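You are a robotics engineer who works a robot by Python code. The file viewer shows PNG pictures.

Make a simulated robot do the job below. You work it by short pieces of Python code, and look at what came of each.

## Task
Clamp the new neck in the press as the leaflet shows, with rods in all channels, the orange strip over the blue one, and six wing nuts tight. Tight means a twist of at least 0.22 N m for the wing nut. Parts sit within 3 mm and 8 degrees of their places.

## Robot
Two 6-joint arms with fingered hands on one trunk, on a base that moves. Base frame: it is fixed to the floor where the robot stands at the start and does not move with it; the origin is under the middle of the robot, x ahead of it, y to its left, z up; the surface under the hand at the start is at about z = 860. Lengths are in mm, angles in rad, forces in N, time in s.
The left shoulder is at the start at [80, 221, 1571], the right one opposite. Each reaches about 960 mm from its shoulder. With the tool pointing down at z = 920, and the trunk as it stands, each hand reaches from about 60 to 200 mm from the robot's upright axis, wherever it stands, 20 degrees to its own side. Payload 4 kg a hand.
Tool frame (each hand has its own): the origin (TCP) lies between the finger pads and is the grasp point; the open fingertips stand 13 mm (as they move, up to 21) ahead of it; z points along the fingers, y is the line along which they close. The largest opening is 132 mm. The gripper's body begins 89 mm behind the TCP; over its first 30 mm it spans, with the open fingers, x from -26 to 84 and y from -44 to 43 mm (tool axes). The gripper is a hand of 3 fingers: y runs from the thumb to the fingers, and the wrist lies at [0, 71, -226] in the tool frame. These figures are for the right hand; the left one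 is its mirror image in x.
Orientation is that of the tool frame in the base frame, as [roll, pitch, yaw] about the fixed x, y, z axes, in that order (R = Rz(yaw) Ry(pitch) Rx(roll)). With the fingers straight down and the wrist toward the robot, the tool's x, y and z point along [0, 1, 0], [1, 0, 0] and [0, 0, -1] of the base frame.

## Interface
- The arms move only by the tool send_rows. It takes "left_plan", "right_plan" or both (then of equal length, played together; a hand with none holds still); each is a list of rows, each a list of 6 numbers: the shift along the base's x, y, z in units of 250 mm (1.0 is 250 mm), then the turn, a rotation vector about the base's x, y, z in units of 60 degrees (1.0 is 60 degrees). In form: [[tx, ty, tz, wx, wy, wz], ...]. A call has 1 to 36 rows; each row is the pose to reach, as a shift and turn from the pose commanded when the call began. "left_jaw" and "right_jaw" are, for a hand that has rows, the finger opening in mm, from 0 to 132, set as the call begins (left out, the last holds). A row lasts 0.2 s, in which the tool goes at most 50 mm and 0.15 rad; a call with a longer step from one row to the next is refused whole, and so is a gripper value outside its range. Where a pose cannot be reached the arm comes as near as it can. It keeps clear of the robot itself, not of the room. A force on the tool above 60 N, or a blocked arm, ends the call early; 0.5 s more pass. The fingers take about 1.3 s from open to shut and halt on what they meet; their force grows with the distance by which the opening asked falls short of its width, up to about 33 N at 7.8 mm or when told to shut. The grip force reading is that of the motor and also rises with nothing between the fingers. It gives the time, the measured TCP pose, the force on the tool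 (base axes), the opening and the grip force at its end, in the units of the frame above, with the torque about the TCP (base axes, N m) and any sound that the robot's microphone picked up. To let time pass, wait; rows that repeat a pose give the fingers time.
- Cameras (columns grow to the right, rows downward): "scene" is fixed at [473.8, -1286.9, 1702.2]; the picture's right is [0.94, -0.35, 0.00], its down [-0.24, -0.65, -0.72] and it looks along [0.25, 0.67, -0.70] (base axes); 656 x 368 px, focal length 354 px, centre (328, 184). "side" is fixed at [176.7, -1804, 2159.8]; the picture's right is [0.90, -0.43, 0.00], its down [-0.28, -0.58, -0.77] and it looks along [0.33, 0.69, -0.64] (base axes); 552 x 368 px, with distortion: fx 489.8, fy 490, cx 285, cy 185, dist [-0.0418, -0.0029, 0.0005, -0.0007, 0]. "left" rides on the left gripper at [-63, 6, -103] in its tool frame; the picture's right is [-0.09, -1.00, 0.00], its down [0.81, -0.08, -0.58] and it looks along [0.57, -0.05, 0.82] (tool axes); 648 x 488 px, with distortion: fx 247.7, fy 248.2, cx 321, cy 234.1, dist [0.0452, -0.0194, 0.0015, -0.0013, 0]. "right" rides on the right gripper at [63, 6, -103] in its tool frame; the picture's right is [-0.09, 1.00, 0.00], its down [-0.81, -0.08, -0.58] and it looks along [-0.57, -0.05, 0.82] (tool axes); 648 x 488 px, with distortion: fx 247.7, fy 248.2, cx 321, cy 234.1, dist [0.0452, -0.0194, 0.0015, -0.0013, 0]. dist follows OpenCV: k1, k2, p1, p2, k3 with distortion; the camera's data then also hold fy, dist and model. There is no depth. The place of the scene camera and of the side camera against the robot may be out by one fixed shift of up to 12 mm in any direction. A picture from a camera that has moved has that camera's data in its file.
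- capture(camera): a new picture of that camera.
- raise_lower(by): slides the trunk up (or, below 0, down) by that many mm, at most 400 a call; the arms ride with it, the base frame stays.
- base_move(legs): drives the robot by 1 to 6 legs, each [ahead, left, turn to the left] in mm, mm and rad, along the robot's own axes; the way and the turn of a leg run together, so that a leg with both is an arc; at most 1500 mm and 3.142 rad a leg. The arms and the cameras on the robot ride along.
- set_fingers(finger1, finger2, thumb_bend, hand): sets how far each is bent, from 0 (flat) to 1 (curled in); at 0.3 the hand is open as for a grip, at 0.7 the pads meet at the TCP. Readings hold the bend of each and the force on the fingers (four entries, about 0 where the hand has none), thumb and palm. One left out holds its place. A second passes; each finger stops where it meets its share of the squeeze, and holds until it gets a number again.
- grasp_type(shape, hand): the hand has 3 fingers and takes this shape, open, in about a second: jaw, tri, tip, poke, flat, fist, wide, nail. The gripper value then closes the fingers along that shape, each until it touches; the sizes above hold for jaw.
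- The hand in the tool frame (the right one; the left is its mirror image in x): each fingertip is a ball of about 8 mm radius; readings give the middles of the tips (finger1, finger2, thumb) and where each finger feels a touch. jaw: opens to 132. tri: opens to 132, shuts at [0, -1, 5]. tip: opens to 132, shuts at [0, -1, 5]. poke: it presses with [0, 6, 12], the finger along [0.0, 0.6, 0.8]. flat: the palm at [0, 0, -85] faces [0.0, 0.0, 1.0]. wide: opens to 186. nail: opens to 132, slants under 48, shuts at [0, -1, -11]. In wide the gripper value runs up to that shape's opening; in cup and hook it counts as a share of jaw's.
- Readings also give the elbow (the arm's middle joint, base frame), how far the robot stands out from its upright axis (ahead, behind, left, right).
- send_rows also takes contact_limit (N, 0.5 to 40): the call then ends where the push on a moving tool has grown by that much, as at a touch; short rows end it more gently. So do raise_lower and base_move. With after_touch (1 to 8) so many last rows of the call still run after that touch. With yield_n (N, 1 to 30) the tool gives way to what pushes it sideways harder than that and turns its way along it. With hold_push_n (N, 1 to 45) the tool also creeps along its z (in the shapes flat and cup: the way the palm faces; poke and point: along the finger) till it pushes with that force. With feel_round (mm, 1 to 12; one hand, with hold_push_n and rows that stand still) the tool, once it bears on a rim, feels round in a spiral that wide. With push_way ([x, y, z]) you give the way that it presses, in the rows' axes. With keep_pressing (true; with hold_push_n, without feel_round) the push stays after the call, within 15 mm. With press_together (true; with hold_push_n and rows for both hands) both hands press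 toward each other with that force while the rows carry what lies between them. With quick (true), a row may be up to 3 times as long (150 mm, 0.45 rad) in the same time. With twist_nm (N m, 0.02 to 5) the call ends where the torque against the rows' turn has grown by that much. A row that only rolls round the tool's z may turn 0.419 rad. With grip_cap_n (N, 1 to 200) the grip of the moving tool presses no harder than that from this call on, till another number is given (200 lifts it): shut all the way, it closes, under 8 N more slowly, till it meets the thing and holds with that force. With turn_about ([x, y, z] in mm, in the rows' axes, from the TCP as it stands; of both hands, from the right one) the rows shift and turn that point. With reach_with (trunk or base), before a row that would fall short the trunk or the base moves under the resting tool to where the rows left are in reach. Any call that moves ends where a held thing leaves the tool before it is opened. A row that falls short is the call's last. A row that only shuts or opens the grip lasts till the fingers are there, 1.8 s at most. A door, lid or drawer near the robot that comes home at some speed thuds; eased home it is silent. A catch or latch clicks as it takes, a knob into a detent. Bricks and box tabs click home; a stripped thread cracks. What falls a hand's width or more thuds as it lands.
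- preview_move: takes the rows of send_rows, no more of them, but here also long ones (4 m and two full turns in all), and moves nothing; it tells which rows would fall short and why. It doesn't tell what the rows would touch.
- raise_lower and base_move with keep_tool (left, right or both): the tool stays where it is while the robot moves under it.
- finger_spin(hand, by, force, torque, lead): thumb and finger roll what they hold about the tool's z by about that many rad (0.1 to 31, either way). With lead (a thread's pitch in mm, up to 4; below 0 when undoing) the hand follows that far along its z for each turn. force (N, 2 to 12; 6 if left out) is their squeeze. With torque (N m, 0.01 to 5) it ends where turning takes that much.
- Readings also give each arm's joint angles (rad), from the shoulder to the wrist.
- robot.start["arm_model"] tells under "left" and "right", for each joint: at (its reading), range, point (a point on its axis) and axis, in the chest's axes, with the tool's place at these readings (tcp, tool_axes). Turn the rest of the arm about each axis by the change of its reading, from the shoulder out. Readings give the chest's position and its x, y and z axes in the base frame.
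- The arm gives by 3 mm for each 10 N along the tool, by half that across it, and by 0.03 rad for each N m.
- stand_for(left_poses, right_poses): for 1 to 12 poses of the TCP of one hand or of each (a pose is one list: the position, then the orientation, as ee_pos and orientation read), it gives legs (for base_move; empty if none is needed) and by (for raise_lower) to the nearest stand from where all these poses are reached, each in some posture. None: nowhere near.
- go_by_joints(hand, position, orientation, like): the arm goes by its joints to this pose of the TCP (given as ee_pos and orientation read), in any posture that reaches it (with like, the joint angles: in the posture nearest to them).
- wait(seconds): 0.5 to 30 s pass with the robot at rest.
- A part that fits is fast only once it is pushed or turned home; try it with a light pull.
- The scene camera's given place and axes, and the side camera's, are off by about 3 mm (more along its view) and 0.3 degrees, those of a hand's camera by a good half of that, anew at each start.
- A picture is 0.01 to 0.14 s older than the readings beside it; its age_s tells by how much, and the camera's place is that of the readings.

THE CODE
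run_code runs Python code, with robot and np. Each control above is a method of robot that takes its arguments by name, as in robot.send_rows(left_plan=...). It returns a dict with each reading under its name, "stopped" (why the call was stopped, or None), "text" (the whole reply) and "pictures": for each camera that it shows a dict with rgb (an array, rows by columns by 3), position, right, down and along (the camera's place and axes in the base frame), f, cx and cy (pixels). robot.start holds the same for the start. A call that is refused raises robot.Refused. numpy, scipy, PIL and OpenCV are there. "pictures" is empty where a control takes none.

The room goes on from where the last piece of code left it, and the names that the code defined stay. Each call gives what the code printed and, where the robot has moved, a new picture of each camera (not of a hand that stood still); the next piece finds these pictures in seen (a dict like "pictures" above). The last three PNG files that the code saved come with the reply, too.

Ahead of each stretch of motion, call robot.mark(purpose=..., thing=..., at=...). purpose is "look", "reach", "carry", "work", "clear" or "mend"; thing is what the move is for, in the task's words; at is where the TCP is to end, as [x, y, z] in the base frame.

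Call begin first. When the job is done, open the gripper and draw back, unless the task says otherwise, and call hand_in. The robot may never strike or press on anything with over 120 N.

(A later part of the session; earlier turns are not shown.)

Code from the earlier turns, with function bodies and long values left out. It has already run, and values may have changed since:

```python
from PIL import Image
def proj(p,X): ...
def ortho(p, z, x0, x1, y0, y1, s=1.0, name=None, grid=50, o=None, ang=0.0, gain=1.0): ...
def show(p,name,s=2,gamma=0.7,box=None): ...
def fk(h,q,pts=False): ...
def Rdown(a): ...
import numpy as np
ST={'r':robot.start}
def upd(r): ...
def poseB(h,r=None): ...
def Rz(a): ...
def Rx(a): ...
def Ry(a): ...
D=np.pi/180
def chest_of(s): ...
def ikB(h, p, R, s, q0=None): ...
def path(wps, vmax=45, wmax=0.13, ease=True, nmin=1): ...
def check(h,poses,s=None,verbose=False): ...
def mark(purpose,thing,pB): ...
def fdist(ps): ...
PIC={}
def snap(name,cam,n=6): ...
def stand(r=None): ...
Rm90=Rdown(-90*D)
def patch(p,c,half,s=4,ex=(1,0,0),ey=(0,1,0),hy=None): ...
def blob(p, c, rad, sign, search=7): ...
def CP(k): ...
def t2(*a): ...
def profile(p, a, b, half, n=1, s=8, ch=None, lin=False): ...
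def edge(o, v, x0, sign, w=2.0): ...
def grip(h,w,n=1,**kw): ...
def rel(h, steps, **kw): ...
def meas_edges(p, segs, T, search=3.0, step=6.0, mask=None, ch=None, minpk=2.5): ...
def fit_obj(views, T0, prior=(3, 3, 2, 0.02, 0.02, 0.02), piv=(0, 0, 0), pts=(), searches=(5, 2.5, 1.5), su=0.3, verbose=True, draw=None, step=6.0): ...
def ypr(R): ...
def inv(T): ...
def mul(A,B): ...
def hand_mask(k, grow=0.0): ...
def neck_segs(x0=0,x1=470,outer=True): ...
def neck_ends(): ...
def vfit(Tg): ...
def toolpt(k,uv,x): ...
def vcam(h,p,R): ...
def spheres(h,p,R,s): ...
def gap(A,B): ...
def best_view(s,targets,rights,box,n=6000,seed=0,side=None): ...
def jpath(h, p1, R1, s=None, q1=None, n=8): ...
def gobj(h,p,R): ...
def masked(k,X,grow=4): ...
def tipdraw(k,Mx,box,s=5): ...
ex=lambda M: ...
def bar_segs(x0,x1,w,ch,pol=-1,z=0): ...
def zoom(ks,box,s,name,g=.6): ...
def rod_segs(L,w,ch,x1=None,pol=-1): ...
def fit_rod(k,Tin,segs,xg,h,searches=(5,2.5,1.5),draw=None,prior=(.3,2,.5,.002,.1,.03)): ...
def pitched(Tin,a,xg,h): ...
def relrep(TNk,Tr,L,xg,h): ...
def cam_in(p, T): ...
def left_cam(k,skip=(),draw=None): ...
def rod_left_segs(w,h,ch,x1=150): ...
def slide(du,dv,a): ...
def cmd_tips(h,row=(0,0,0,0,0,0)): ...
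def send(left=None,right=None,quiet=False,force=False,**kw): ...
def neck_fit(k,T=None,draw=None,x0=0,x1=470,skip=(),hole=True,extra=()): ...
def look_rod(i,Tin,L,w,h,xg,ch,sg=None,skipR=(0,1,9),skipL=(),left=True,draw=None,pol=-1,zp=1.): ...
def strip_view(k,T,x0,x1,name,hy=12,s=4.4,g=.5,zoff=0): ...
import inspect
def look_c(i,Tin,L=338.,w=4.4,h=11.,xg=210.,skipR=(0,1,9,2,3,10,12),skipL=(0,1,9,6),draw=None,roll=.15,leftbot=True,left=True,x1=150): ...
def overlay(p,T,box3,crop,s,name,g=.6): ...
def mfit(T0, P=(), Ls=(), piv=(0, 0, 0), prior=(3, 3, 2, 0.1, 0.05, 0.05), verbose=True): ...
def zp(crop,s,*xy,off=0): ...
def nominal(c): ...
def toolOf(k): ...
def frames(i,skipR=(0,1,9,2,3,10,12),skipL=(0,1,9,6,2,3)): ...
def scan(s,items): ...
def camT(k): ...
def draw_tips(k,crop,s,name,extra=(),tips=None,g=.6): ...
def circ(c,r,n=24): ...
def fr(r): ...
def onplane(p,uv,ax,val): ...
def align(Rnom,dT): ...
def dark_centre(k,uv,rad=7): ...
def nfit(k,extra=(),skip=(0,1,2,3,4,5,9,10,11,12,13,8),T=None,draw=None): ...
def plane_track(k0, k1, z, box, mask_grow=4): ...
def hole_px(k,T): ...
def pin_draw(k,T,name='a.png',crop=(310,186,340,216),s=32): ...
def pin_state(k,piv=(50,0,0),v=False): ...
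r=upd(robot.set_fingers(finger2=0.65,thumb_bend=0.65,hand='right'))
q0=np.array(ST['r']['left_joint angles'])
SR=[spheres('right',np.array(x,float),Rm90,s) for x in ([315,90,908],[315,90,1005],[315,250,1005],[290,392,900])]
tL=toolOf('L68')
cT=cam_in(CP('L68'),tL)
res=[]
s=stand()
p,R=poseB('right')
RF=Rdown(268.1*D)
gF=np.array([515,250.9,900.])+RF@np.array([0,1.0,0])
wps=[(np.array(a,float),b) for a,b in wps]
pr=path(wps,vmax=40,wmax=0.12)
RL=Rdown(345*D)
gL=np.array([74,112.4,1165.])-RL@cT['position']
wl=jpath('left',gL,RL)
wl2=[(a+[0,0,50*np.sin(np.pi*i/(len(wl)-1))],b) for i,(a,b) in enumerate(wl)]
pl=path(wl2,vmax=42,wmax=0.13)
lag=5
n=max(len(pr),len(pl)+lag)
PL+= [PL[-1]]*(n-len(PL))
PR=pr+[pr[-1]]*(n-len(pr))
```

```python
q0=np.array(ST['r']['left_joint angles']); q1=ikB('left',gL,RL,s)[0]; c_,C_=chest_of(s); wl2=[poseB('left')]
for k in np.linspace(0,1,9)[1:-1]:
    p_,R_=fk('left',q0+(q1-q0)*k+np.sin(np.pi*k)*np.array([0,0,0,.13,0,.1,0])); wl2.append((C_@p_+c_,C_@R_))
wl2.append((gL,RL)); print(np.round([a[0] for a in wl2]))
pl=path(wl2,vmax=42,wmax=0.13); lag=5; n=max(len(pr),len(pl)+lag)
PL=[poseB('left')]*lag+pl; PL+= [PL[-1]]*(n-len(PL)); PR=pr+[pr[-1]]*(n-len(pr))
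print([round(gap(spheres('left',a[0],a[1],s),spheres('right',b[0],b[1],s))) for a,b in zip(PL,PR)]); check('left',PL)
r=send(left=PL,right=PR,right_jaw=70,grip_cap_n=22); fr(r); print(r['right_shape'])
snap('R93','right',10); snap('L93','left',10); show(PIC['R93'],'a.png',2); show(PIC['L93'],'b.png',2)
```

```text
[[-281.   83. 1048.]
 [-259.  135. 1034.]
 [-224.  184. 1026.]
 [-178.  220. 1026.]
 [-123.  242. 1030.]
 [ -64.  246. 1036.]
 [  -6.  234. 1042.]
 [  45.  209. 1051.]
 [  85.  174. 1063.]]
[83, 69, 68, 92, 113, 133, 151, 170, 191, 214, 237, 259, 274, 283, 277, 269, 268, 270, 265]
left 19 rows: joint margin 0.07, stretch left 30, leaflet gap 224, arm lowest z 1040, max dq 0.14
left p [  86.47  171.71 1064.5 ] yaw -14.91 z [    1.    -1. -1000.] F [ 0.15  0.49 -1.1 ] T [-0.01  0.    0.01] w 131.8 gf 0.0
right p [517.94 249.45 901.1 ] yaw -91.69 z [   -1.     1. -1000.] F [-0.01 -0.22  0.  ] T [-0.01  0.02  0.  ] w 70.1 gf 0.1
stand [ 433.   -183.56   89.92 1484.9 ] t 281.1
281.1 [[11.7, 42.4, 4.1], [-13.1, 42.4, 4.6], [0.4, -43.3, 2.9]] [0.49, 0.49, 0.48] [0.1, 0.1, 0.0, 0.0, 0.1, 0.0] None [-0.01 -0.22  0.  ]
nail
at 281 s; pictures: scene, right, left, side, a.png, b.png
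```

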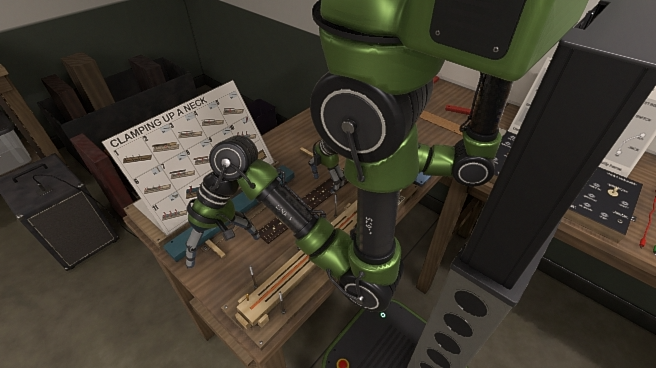

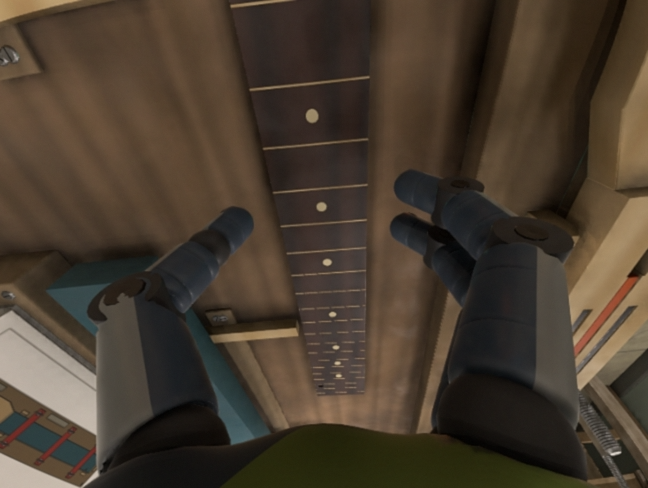

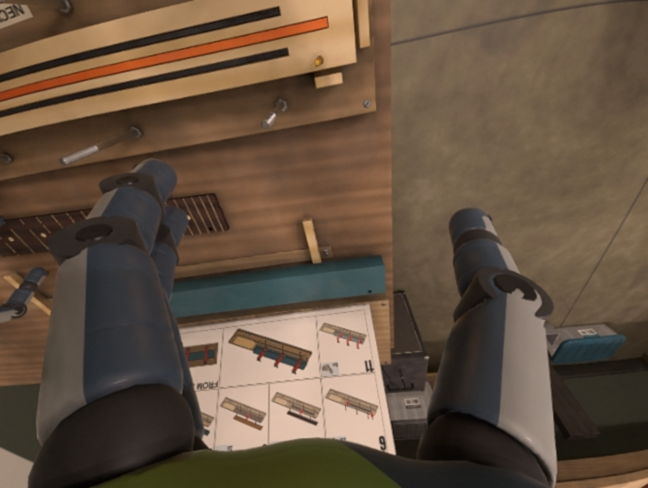

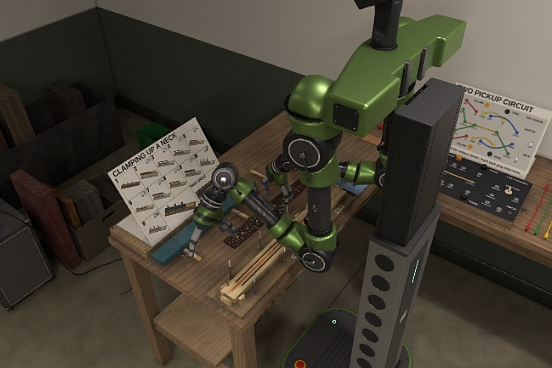

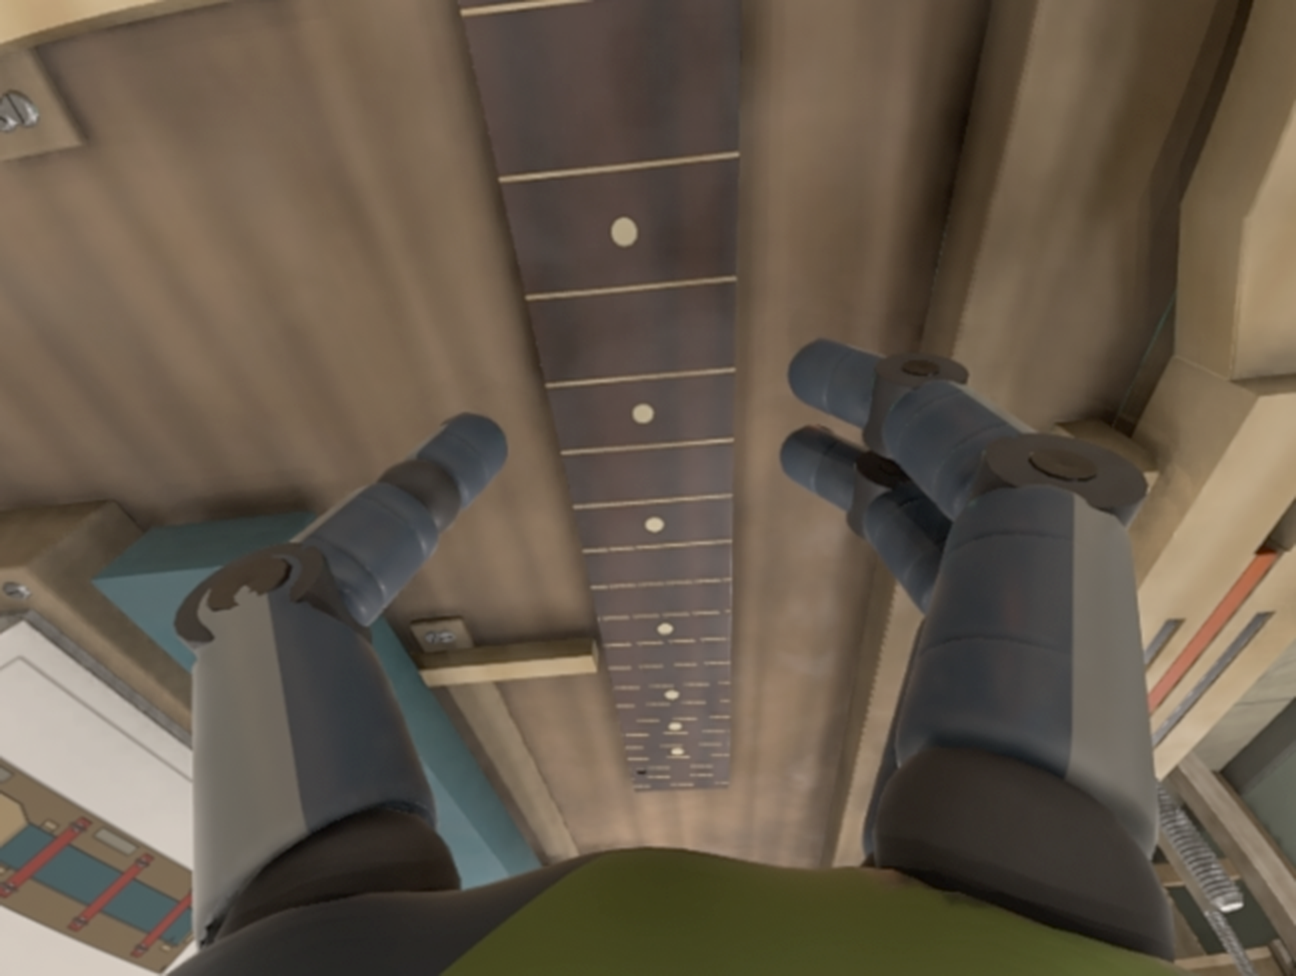

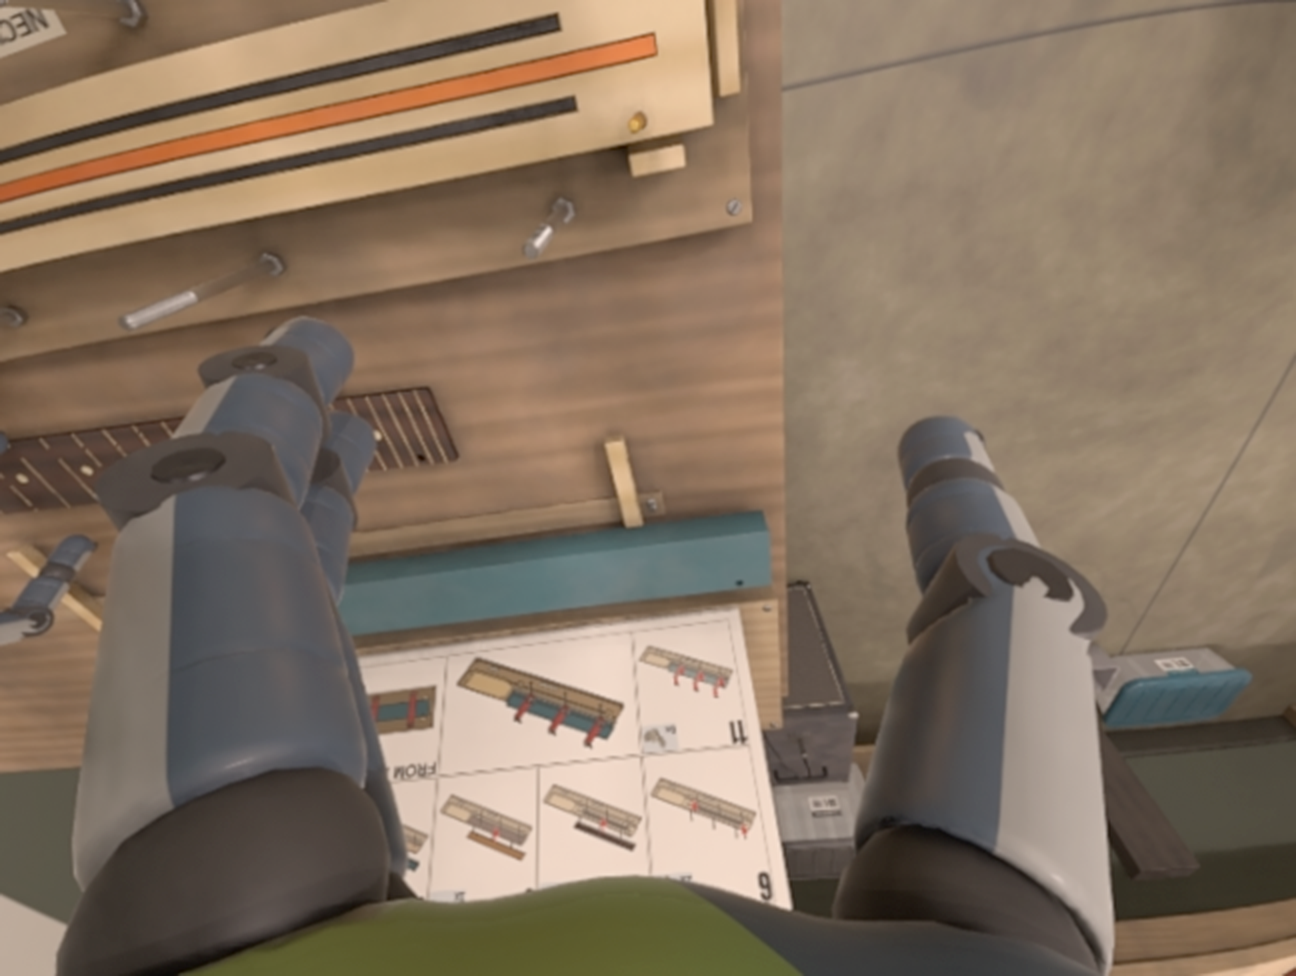

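```python
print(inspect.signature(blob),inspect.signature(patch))
p=CP('R93'); print(blob(p,np.array([558.2,249.5,866.9]),3,1))
ims=[]
for k in ('R29','R30','R32'):
    ortho(CP(k),866.9,540,710,205,285,7,'t.tmp.bmp',10,gain=2.2); ims.append(np.array(Image.open('t.tmp.bmp')))
Image.fromarray(np.concatenate(ims[:2],0)).save('a.png')
ims=[]
for k in ('R36','L5'):
    ortho(CP(k),867.2,240,410,220,300,7,'t.tmp.bmp',10,gain=1.6); ims.append(np.array(Image.open('t.tmp.bmp')))
Image.fromarray(np.concatenate(ims,0)).save('b.png')
```

```text
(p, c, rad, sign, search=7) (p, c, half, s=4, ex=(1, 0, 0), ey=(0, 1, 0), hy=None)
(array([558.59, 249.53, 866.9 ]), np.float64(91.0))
at 281 s; pictures: a.png, b.png
```

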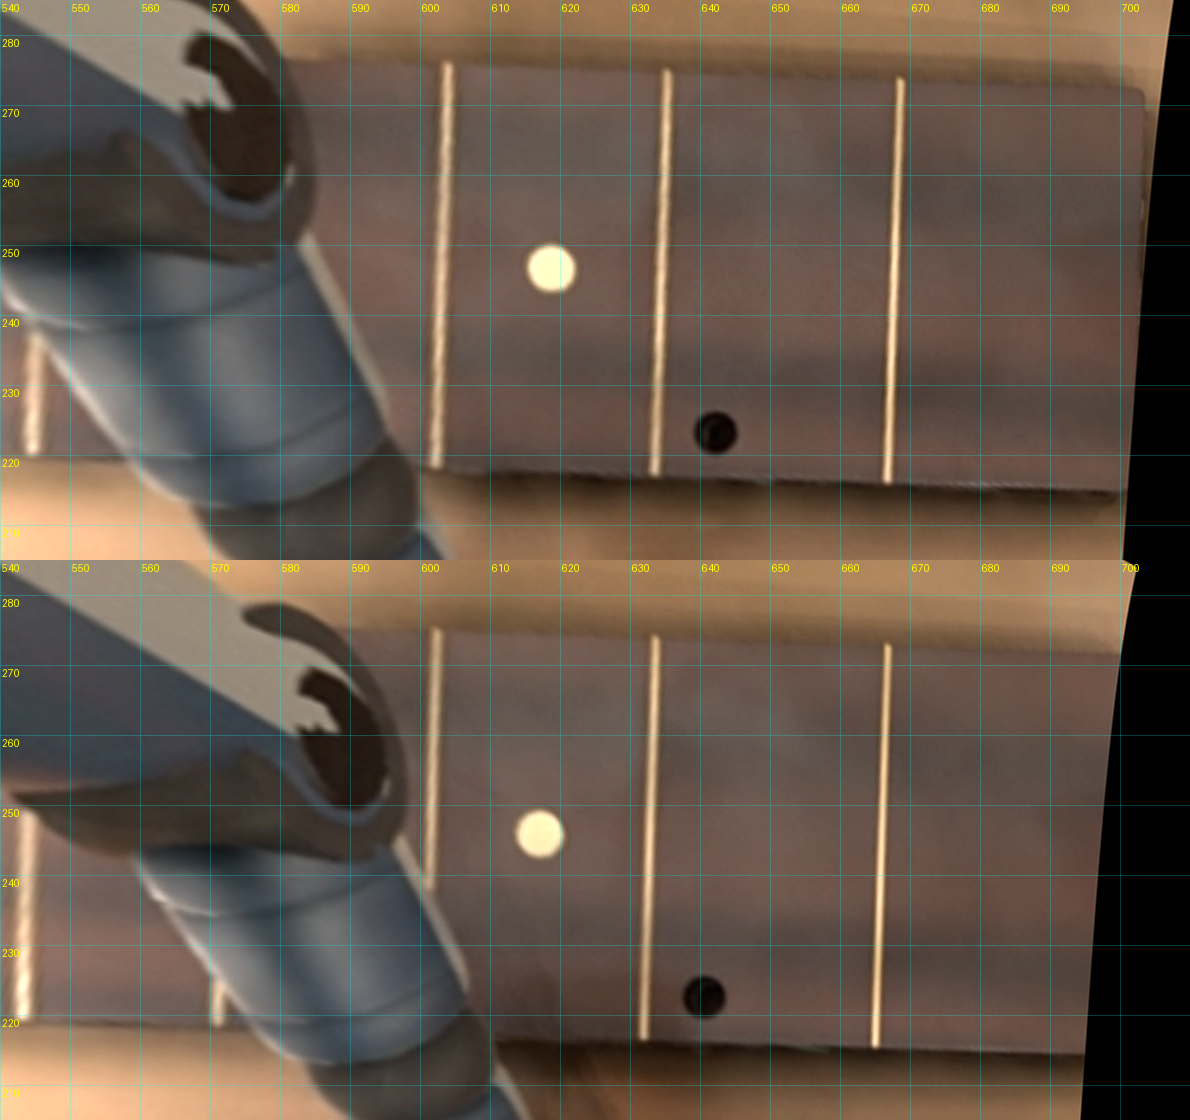

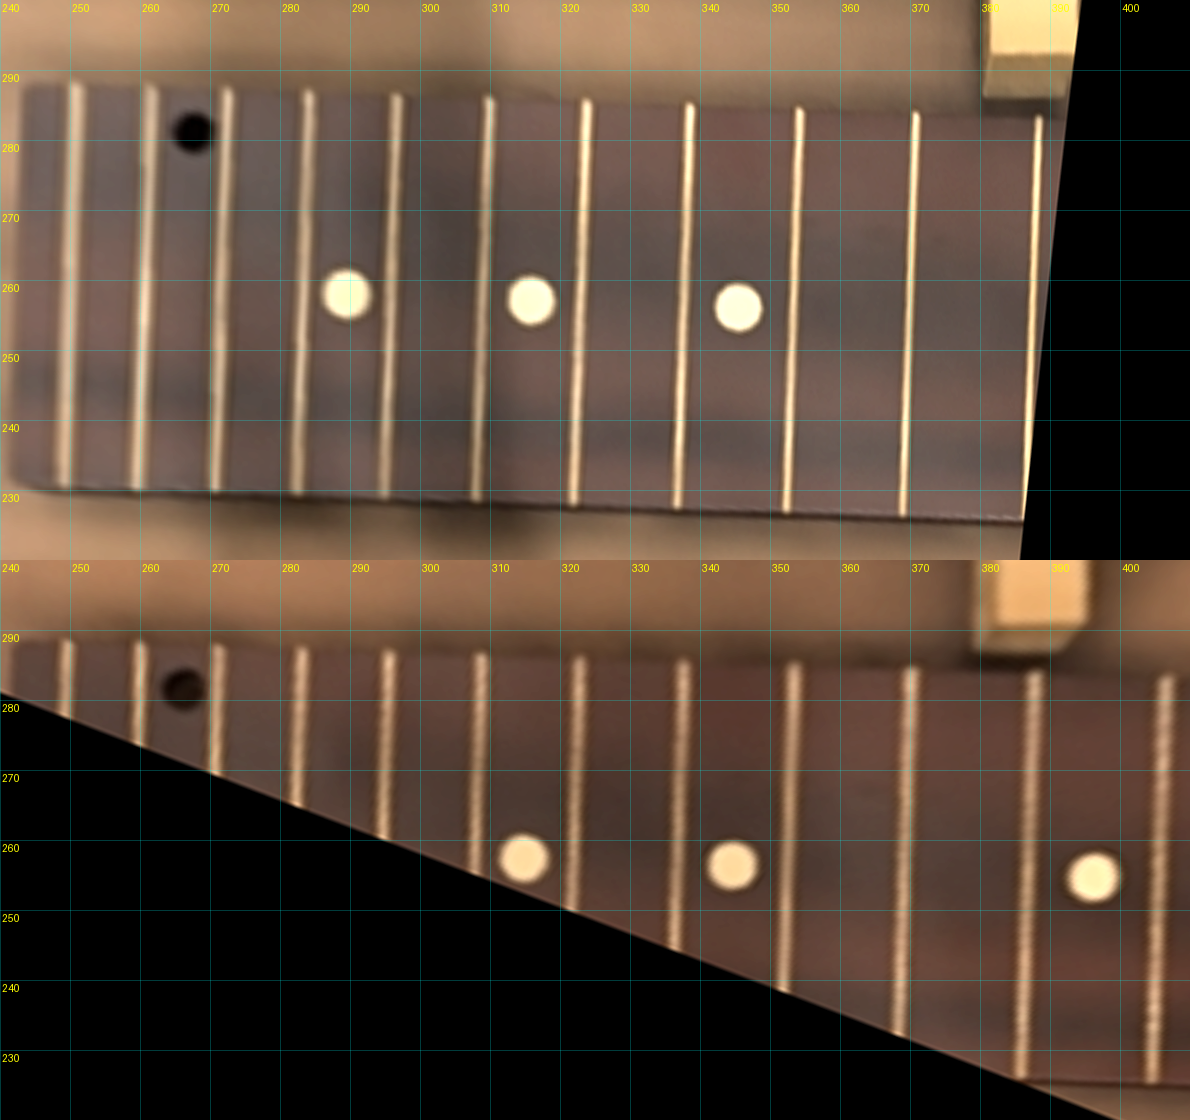

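```python
fn=lambda n:1-2**(-n/12.)
DOT=np.array([[465-628*(fn(n)+fn(n-1))/2,0,0] for n in (19,17,15,12,9,7,5,3)]); print(DOT[:,0])
def dot_px(p,T,X,rad=3.3,sign=1,search=2.5):
    q=cam_in(p,T); c,v=blob(q,np.array(X,float),rad,sign,search); return proj(q,c),v
def board_pts(p,T,idx,search=3,mask=None):
    P=[]
    for i in idx:
        uv0=proj(p,T[0]+T[1]@DOT[i])
        if not(8<uv0[0]<640 and 8<uv0[1]<480): continue
        if mask is not None and mask[int(uv0[1]),int(uv0[0])]: continue
        uv,v=dot_px(p,T,DOT[i],search=search); P.append((p,DOT[i],uv,.15))
    return P
TF0=(np.array([267.5,281,867.])-Rz(-1.87*D)@np.array([30,22.5,0]),Rz(-1.87*D))
p=CP('R93'); P=board_pts(p,TF0,range(1,7),5)
TF=mfit(TF0,P,piv=(268,0,0),prior=(3,3,2,.002,.004,.02)); print(TF[0],ypr(TF[1]))
Gt=toolOf('R93'); c_=TF[0]+TF[1]@[268,0,0]; print(c_,Gt[0],ypr(Gt[1]),Gt[1].T@(c_-Gt[0]))
```

```text
[ 52.8   79.23 108.89 160.34 221.51 268.6  321.46 380.78]
  res/sig [ 0.   0.   0.1 -0.2 -0.   0.5  0.1 -0.3 -0.3  0.1  0.2 -0. ] 
  dx [ 0.46  0.6  -0.44] drot [-0.   -0.03 -0.05]  sd [0.11 0.05 0.25 0.11 0.08 0.03]
[237.27 260.33 866.43] [-1.92 -0.03  0.  ]
[505.11 251.33 866.56] [516.94 249.65 901.42] [  -1.67   -0.02 -179.95] [-11.88  -1.3   34.85]
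at 281 s; pictures: none, as the robot has not moved
```

```python
d_=np.r_[(c_-Gt[0])[:2]+[1.0,-1.0],0]; rz=-0.25*D
r=rel('right',[np.r_[d_*.6+[0,0,-7],0,0,rz*.5],np.r_[d_+[0,0,-15],0,0,rz],np.r_[d_+[0,0,-22],0,0,rz],np.r_[d_+[0,0,-25],0,0,rz]])
r=rel('right',[[0,0,-2.5],[0,0,-3],[0,0,-3],[0,0,-3]],hold_push_n=3,push_way=[0,0,-1]); fr(r)
snap('R94','right',6)
if r['right_force'][2]>1.5:
    r=grip('right',0,n=8,grip_cap_n=18,hold_push_n=3,push_way=[0,0,-1]); fr(r)
snap('R95','right',8); zoom(['R94','R95'],(200,150,450,300),2.8,'a.png')
```

```text
right p [504.48 251.19 875.  ] yaw -91.97 z [    1.     1. -1000.] F [ 0.49  0.08 -0.6 ] T [-0.03  0.01  0.01] w 70.1 gf 0.0
stand [ 432.96 -183.42   89.92 1484.9 ] t 282.6
right p [504.32 251.73 872.6 ] yaw -91.97 z [    2.    -5. -1000.] F [ 0.16 -0.54  4.  ] T [-0.17 -0.01  0.04] w 69.7 gf 0.0
stand [ 432.99 -183.78   89.92 1484.9 ] t 283.6
  meanF [ 0.85 -0.    6.15]
283.6 [[12.3, 43.9, 3.8], [-13.1, 42.4, 4.6], [0.4, -43.3, 2.9]] [0.49, 0.49, 0.48] [1.7, 2.2, 0.0, 0.0, 0.2, 0.0] [[11.3, 45.1, 13.1], [-11.7, 43.0, 12.4], None] [ 0.16 -0.54  4.  ]
right p [503.83 250.41 866.3 ] yaw -92.09 z [    1.     1. -1000.] F [-1.13  1.06 -0.4 ] T [-0.02 -0.01 -0.01] w 0.0 gf 18.2
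stand [ 432.87 -183.37   89.92 1484.9 ] t 287.8
  tips [[12.4, 2.8, -12.9], [-11.7, 3.1, -13.0], [-0.5, -2.6, -14.1]] ff [0.0, 0.0, 0.1, 0.1, 0.1, 0.1] touch None
287.8 [[12.4, 2.8, -12.9], [-11.7, 3.1, -13.0], [-0.5, -2.6, -14.1]] [0.77, 0.77, 0.62] [0.0, 0.0, 0.1, 0.1, 0.1, 0.1] None [-1.13  1.06 -0.4 ]
at 288 s; pictures: scene, right, side, a.png
```

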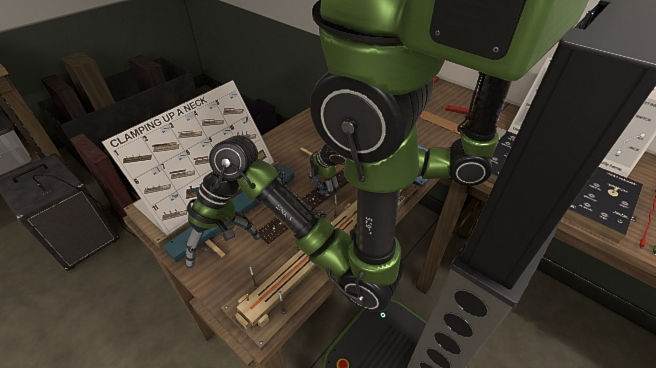

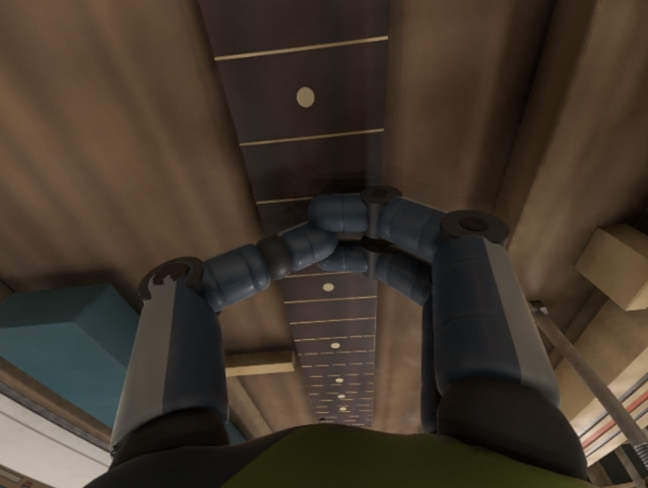

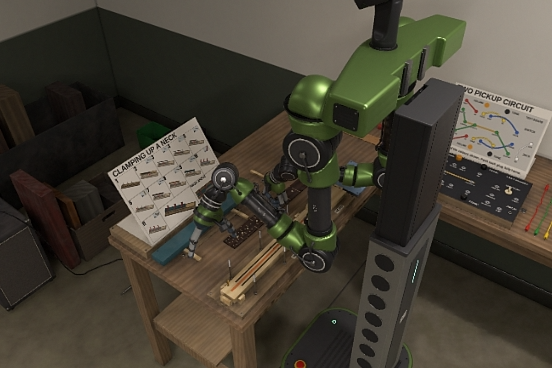

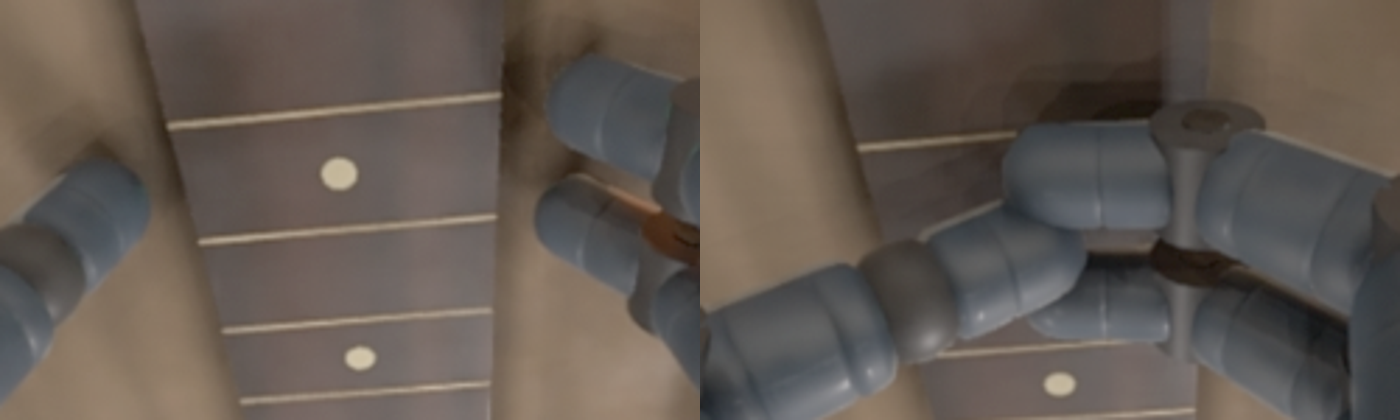

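```python
mark('mend','fretboard',[505,251,873])
r=rel('right',[[0,0,10],[0,0,22],[0,0,29]])
r=upd(robot.grasp_type(shape='jaw',hand='right'))
snap('R96','right',8); p=CP('R96'); P=board_pts(p,TF,range(1,7),5)
TF=mfit(TF,P,piv=(268,0,0),prior=(3,3,2,.002,.004,.02)); print(TF[0],ypr(TF[1]))
Gt=toolOf('R96'); c_=TF[0]+TF[1]@[268,0,0]; print(c_,Gt[0],ypr(Gt[1]),Gt[1].T@(c_-Gt[0]))
```

```text
right p [506.04 250.93 894.7 ] yaw -92.09 z [    1.     1. -1000.] F [-0.06  0.94  0.2 ] T [-0.05 -0.02  0.02] w 0.0 gf 18.3
stand [ 432.87 -183.37   89.92 1484.9 ] t 289.2
  res/sig [-0.  -0.  -0.1 -0.   0.   0.1  0.1  0.   0.1 -0.1 -0.1  0. ] 
  dx [ 0.59 -0.22 -0.56] drot [ 0.   -0.01  0.12]  sd [0.07 0.04 0.2  0.11 0.07 0.03]
[237.83 259.53 865.82] [-1.8  -0.04 -0.  ]
[505.7  251.09 866.  ] [505.9  250.54 893.95] [ -2.04  -0.06 179.9 ] [-0.25 -0.58 27.96]
at 290 s; pictures: scene, right, side
```

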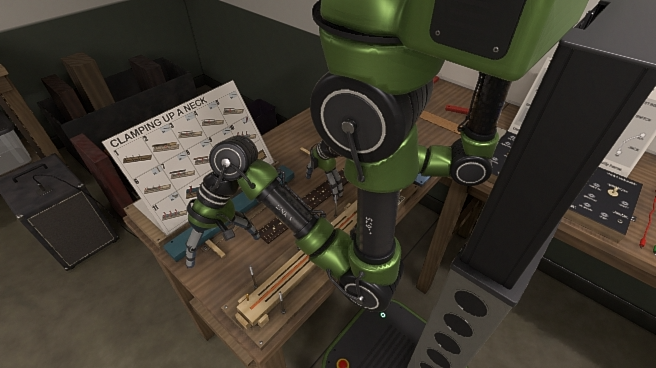

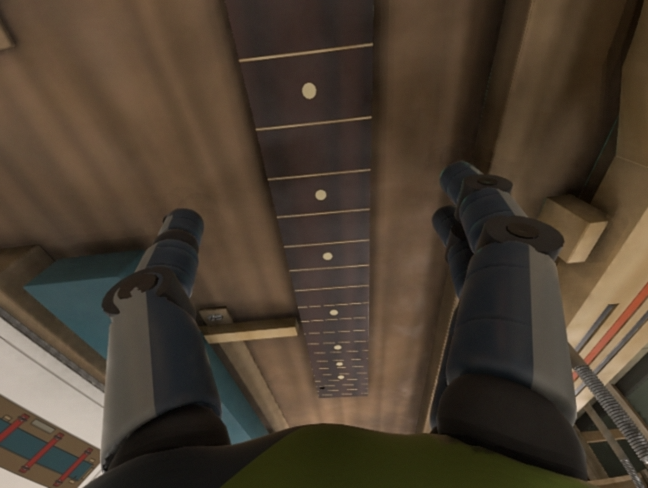

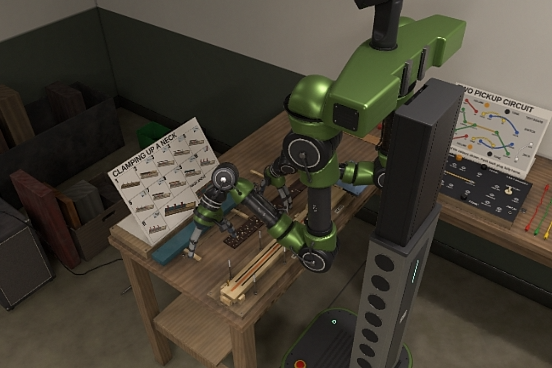

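```python
rot=[-0.6*D,0,0.2*D]
r=rel('right',[[0,0,-2,0,0,0],[0,0,-5,0,0,0],[0,0,-8]+rot,[0,0,-11]+rot,[0,0,-14]+rot,[0,0,-16.5]+rot],right_jaw=65); fr(r)
r=rel('right',[[0,0,-2],[0,0,-2.5],[0,0,-2.5],[0,0,-2.5]],hold_push_n=3,push_way=[0,0,-1]); fr(r)
snap('R97','right',8); draw_tips('R97',(200,150,450,300),5,'a.png')
```

```text
right p [503.61 250.41 878.5 ] yaw -91.63 z [   -5.    -7. -1000.] F [ 0.14  0.04 -0.3 ] T [-0.02  0.03  0.01] w 62.5 gf 0.1
stand [ 432.87 -183.37   89.92 1484.9 ] t 292.0
292.0 [[11.8, 39.9, 5.7], [-12.0, 39.1, 4.7], [0.0, -40.2, 3.8]] [0.51, 0.51, 0.51] [0.0, 0.0, 0.0, 0.0, 0.0, 0.1] None [ 0.14  0.04 -0.3 ]
right p [502.6  251.29 874.7 ] yaw -91.63 z [   -4.    -4. -1000.] F [ 0.6 -1.   4.9] T [-0.04 -0.01  0.  ] w 64.1 gf 0.0
stand [ 432.7  -184.53   89.92 1485.5 ] t 293.1
  meanF [ 0.41 -0.72  2.91]
293.1 [[11.8, 39.9, 5.7], [-11.7, 40.0, 5.4], [0.1, -40.6, 4.1]] [0.5, 0.5, 0.51] [2.0, 1.0, 0.1, 0.1, 2.4, 0.1] [[12.9, 41.4, 14.3], [-8.3, 41.1, 14.5], [2.4, -45.2, 13.1]] [ 0.6 -1.   4.9]
at 293 s; pictures: scene, right, side, a.png
```

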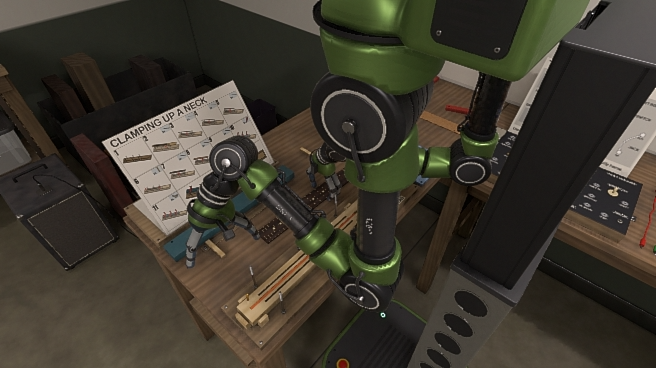

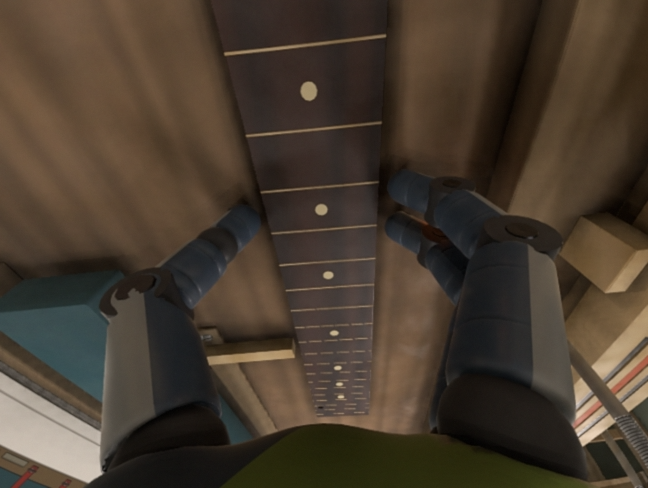

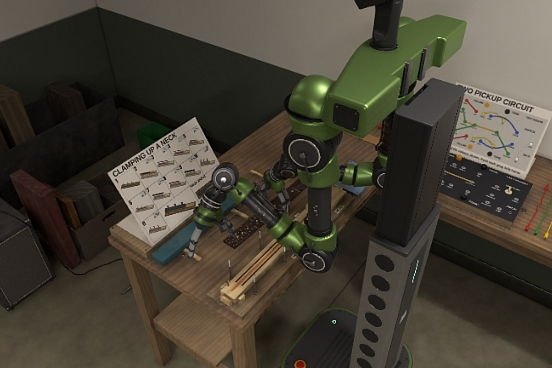

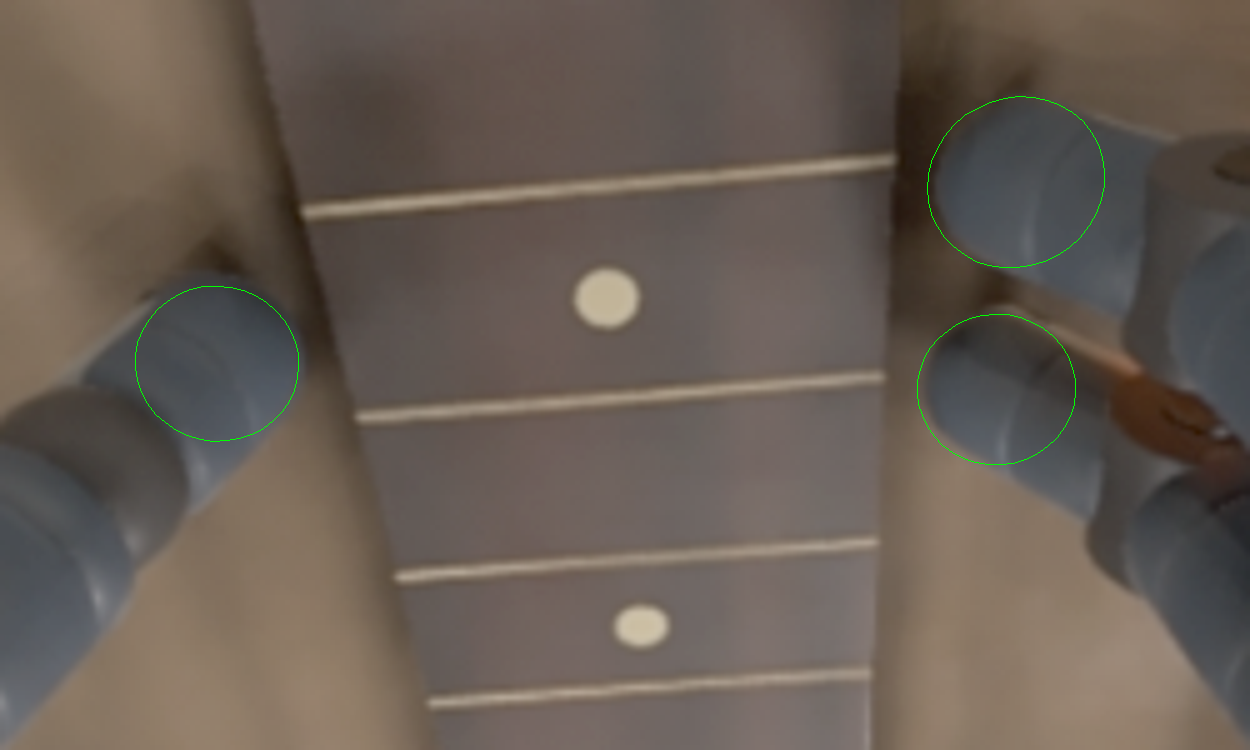

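```python
mark('reach','fretboard',[503,251,874])
r=grip('right',46,n=5,grip_cap_n=14,hold_push_n=3,push_way=[0,0,-1]); fr(r)
snap('R98','right',8); draw_tips('R98',(200,150,450,300),5,'a.png')
```

```text
right p [502.47 251.25 874.9 ] yaw -91.63 z [   -4.    -4. -1000.] F [-0.38  0.77  2.2 ] T [0.03 0.02 0.01] w 52.5 gf 4.9
stand [ 433.25 -184.14   89.92 1485.8 ] t 294.3
  tips [[11.9, 34.5, 4.7], [-11.9, 34.3, 5.1], [0.2, -35.9, 4.1]] ff [1.7, 1.9, 0.1, 0.0, 3.9, 0.0] touch [[12.2, 28.6, 8.2], [-10.3, 29.5, 8.9], [0.6, -28.6, 8.2]]
294.3 [[11.9, 34.5, 4.7], [-11.9, 34.3, 5.1], [0.2, -35.9, 4.1]] [0.54, 0.54, 0.54] [1.7, 1.9, 0.1, 0.0, 3.9, 0.0] [[12.2, 28.6, 8.2], [-10.3, 29.5, 8.9], [0.6, -28.6, 8.2]] [-0.38  0.77  2.2 ]
at 294 s; pictures: scene, right, side, a.png
```

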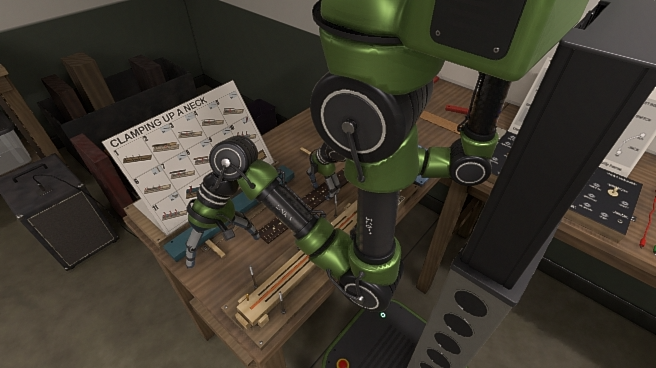

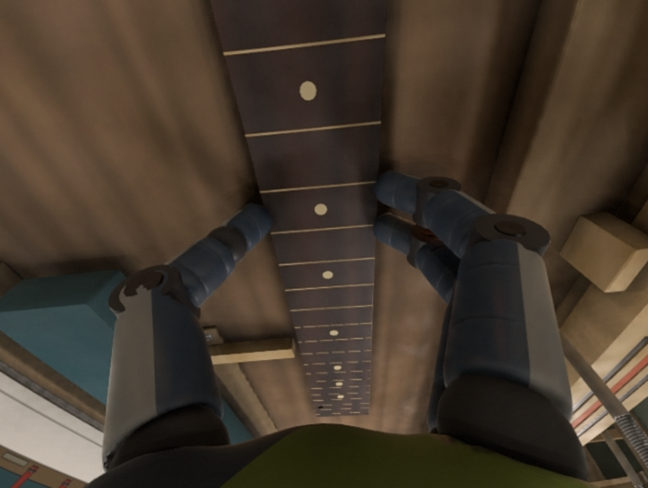

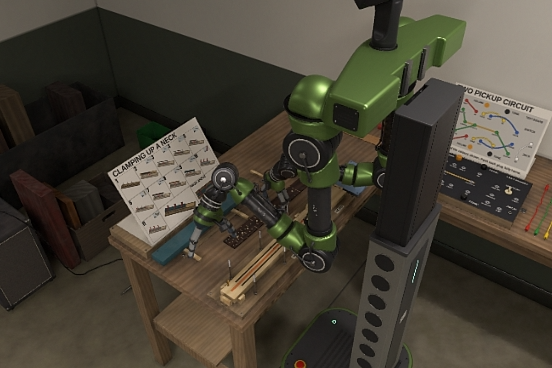

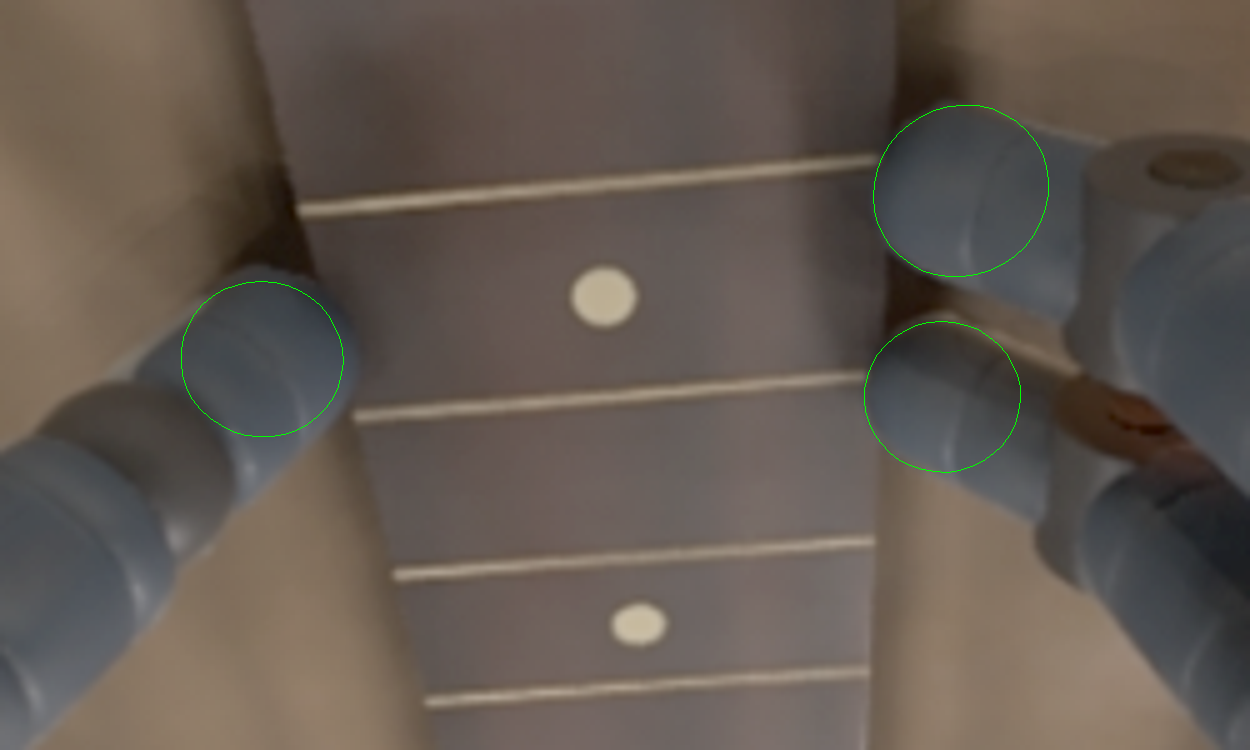

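```python
r=grip('right',0,n=5,grip_cap_n=16,hold_push_n=4,push_way=[0,0,-1]); fr(r); print([l for l in r['text'].split('\n') if 'queez' in l or 'slip' in l or 'drive' in l])
snap('R99','right',8); draw_tips('R99',(200,150,450,300),5,'a.png')
```

```text
right p [502.42 251.16 875.  ] yaw -91.63 z [   -4.    -4. -1000.] F [0.36 1.74 4.3 ] T [0.03 0.02 0.02] w 52.2 gf 4.8
stand [ 433.24 -184.37   89.92 1485.8 ] t 295.7
  tips [[11.9, 34.5, 4.7], [-11.9, 34.3, 5.1], [0.2, -35.9, 4.1]] ff [2.0, 2.1, 0.1, 0.1, 4.8, 0.0] touch [[12.1, 29.0, 9.3], [-10.8, 28.1, 8.9], [-0.1, -30.2, 7.4]]
295.7 [[11.9, 34.5, 4.7], [-11.9, 34.3, 5.1], [0.2, -35.9, 4.1]] [0.55, 0.55, 0.54] [2.0, 2.1, 0.1, 0.1, 4.8, 0.0] [[12.1, 29.0, 9.3], [-10.8, 28.1, 8.9], [-0.1, -30.2, 7.4]] [0.36 1.74 4.3 ]
[]
at 296 s; pictures: scene, side, a.png
```

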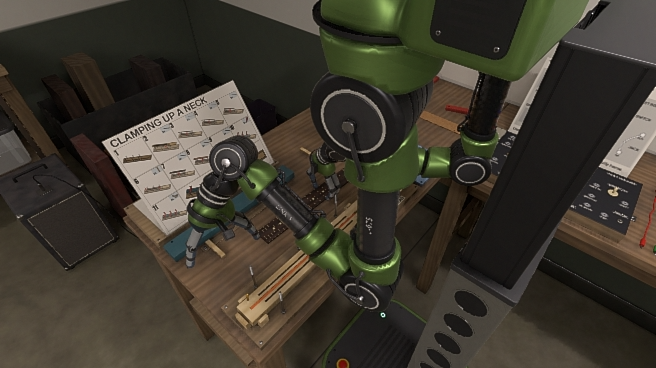

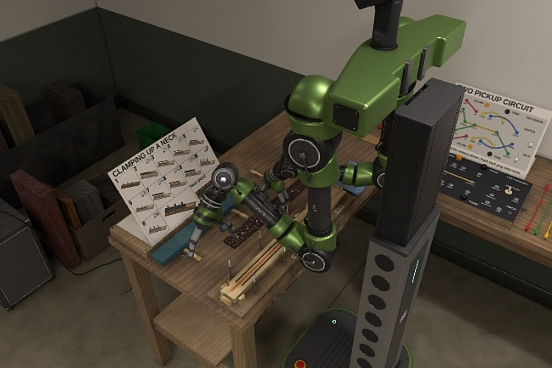

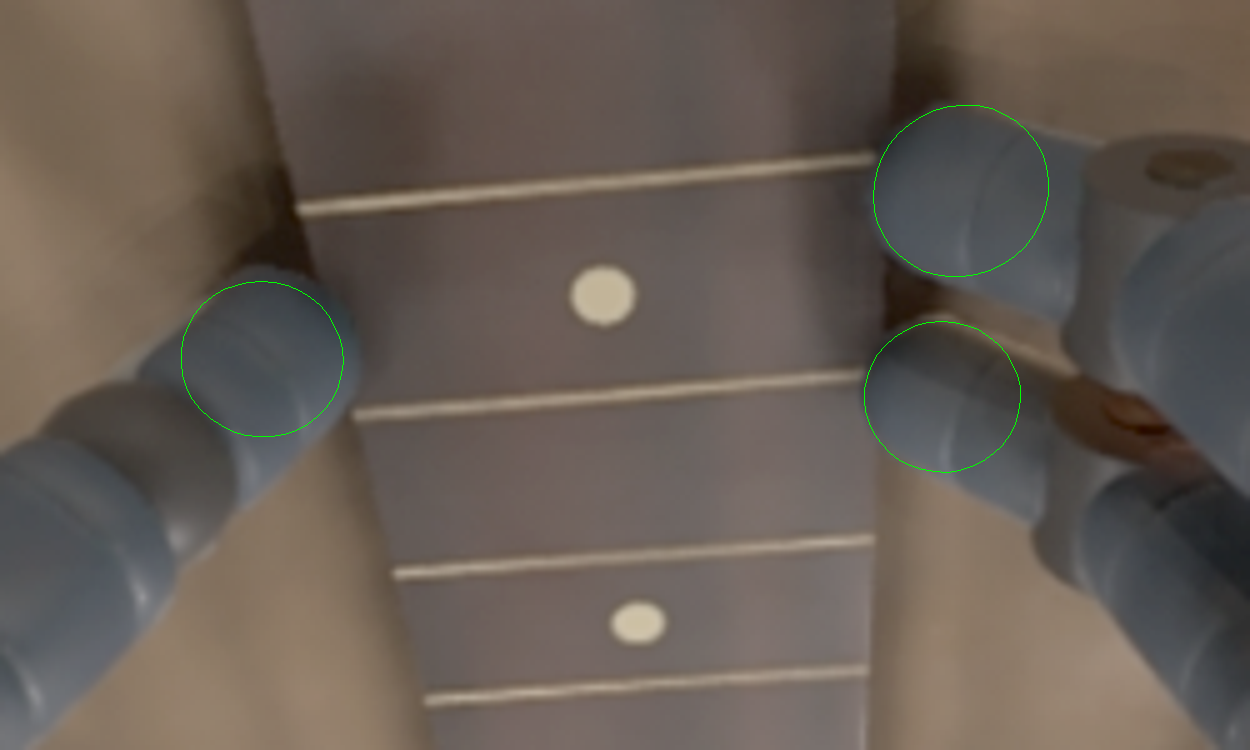

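```python
ims=[]
for k in ('L4','R4'):
    ortho(CP(k),876,200,1000,150,480,1.6,'t.tmp.bmp',50,gain=1.5); ims.append(np.array(Image.open('t.tmp.bmp')))
Image.fromarray(np.concatenate(ims,0)).save('a.png')
ims=[]
for k in ('R96','R41'):
    ortho(CP(k),876,330,860,200,430,2.4,'t.tmp.bmp',20,gain=1.8); ims.append(np.array(Image.open('t.tmp.bmp')))
Image.fromarray(np.concatenate(ims,0)).save('b.png')
show(PIC['R87'],'c.png',2)
```

```text
at 296 s; pictures: a.png, b.png, c.png
```

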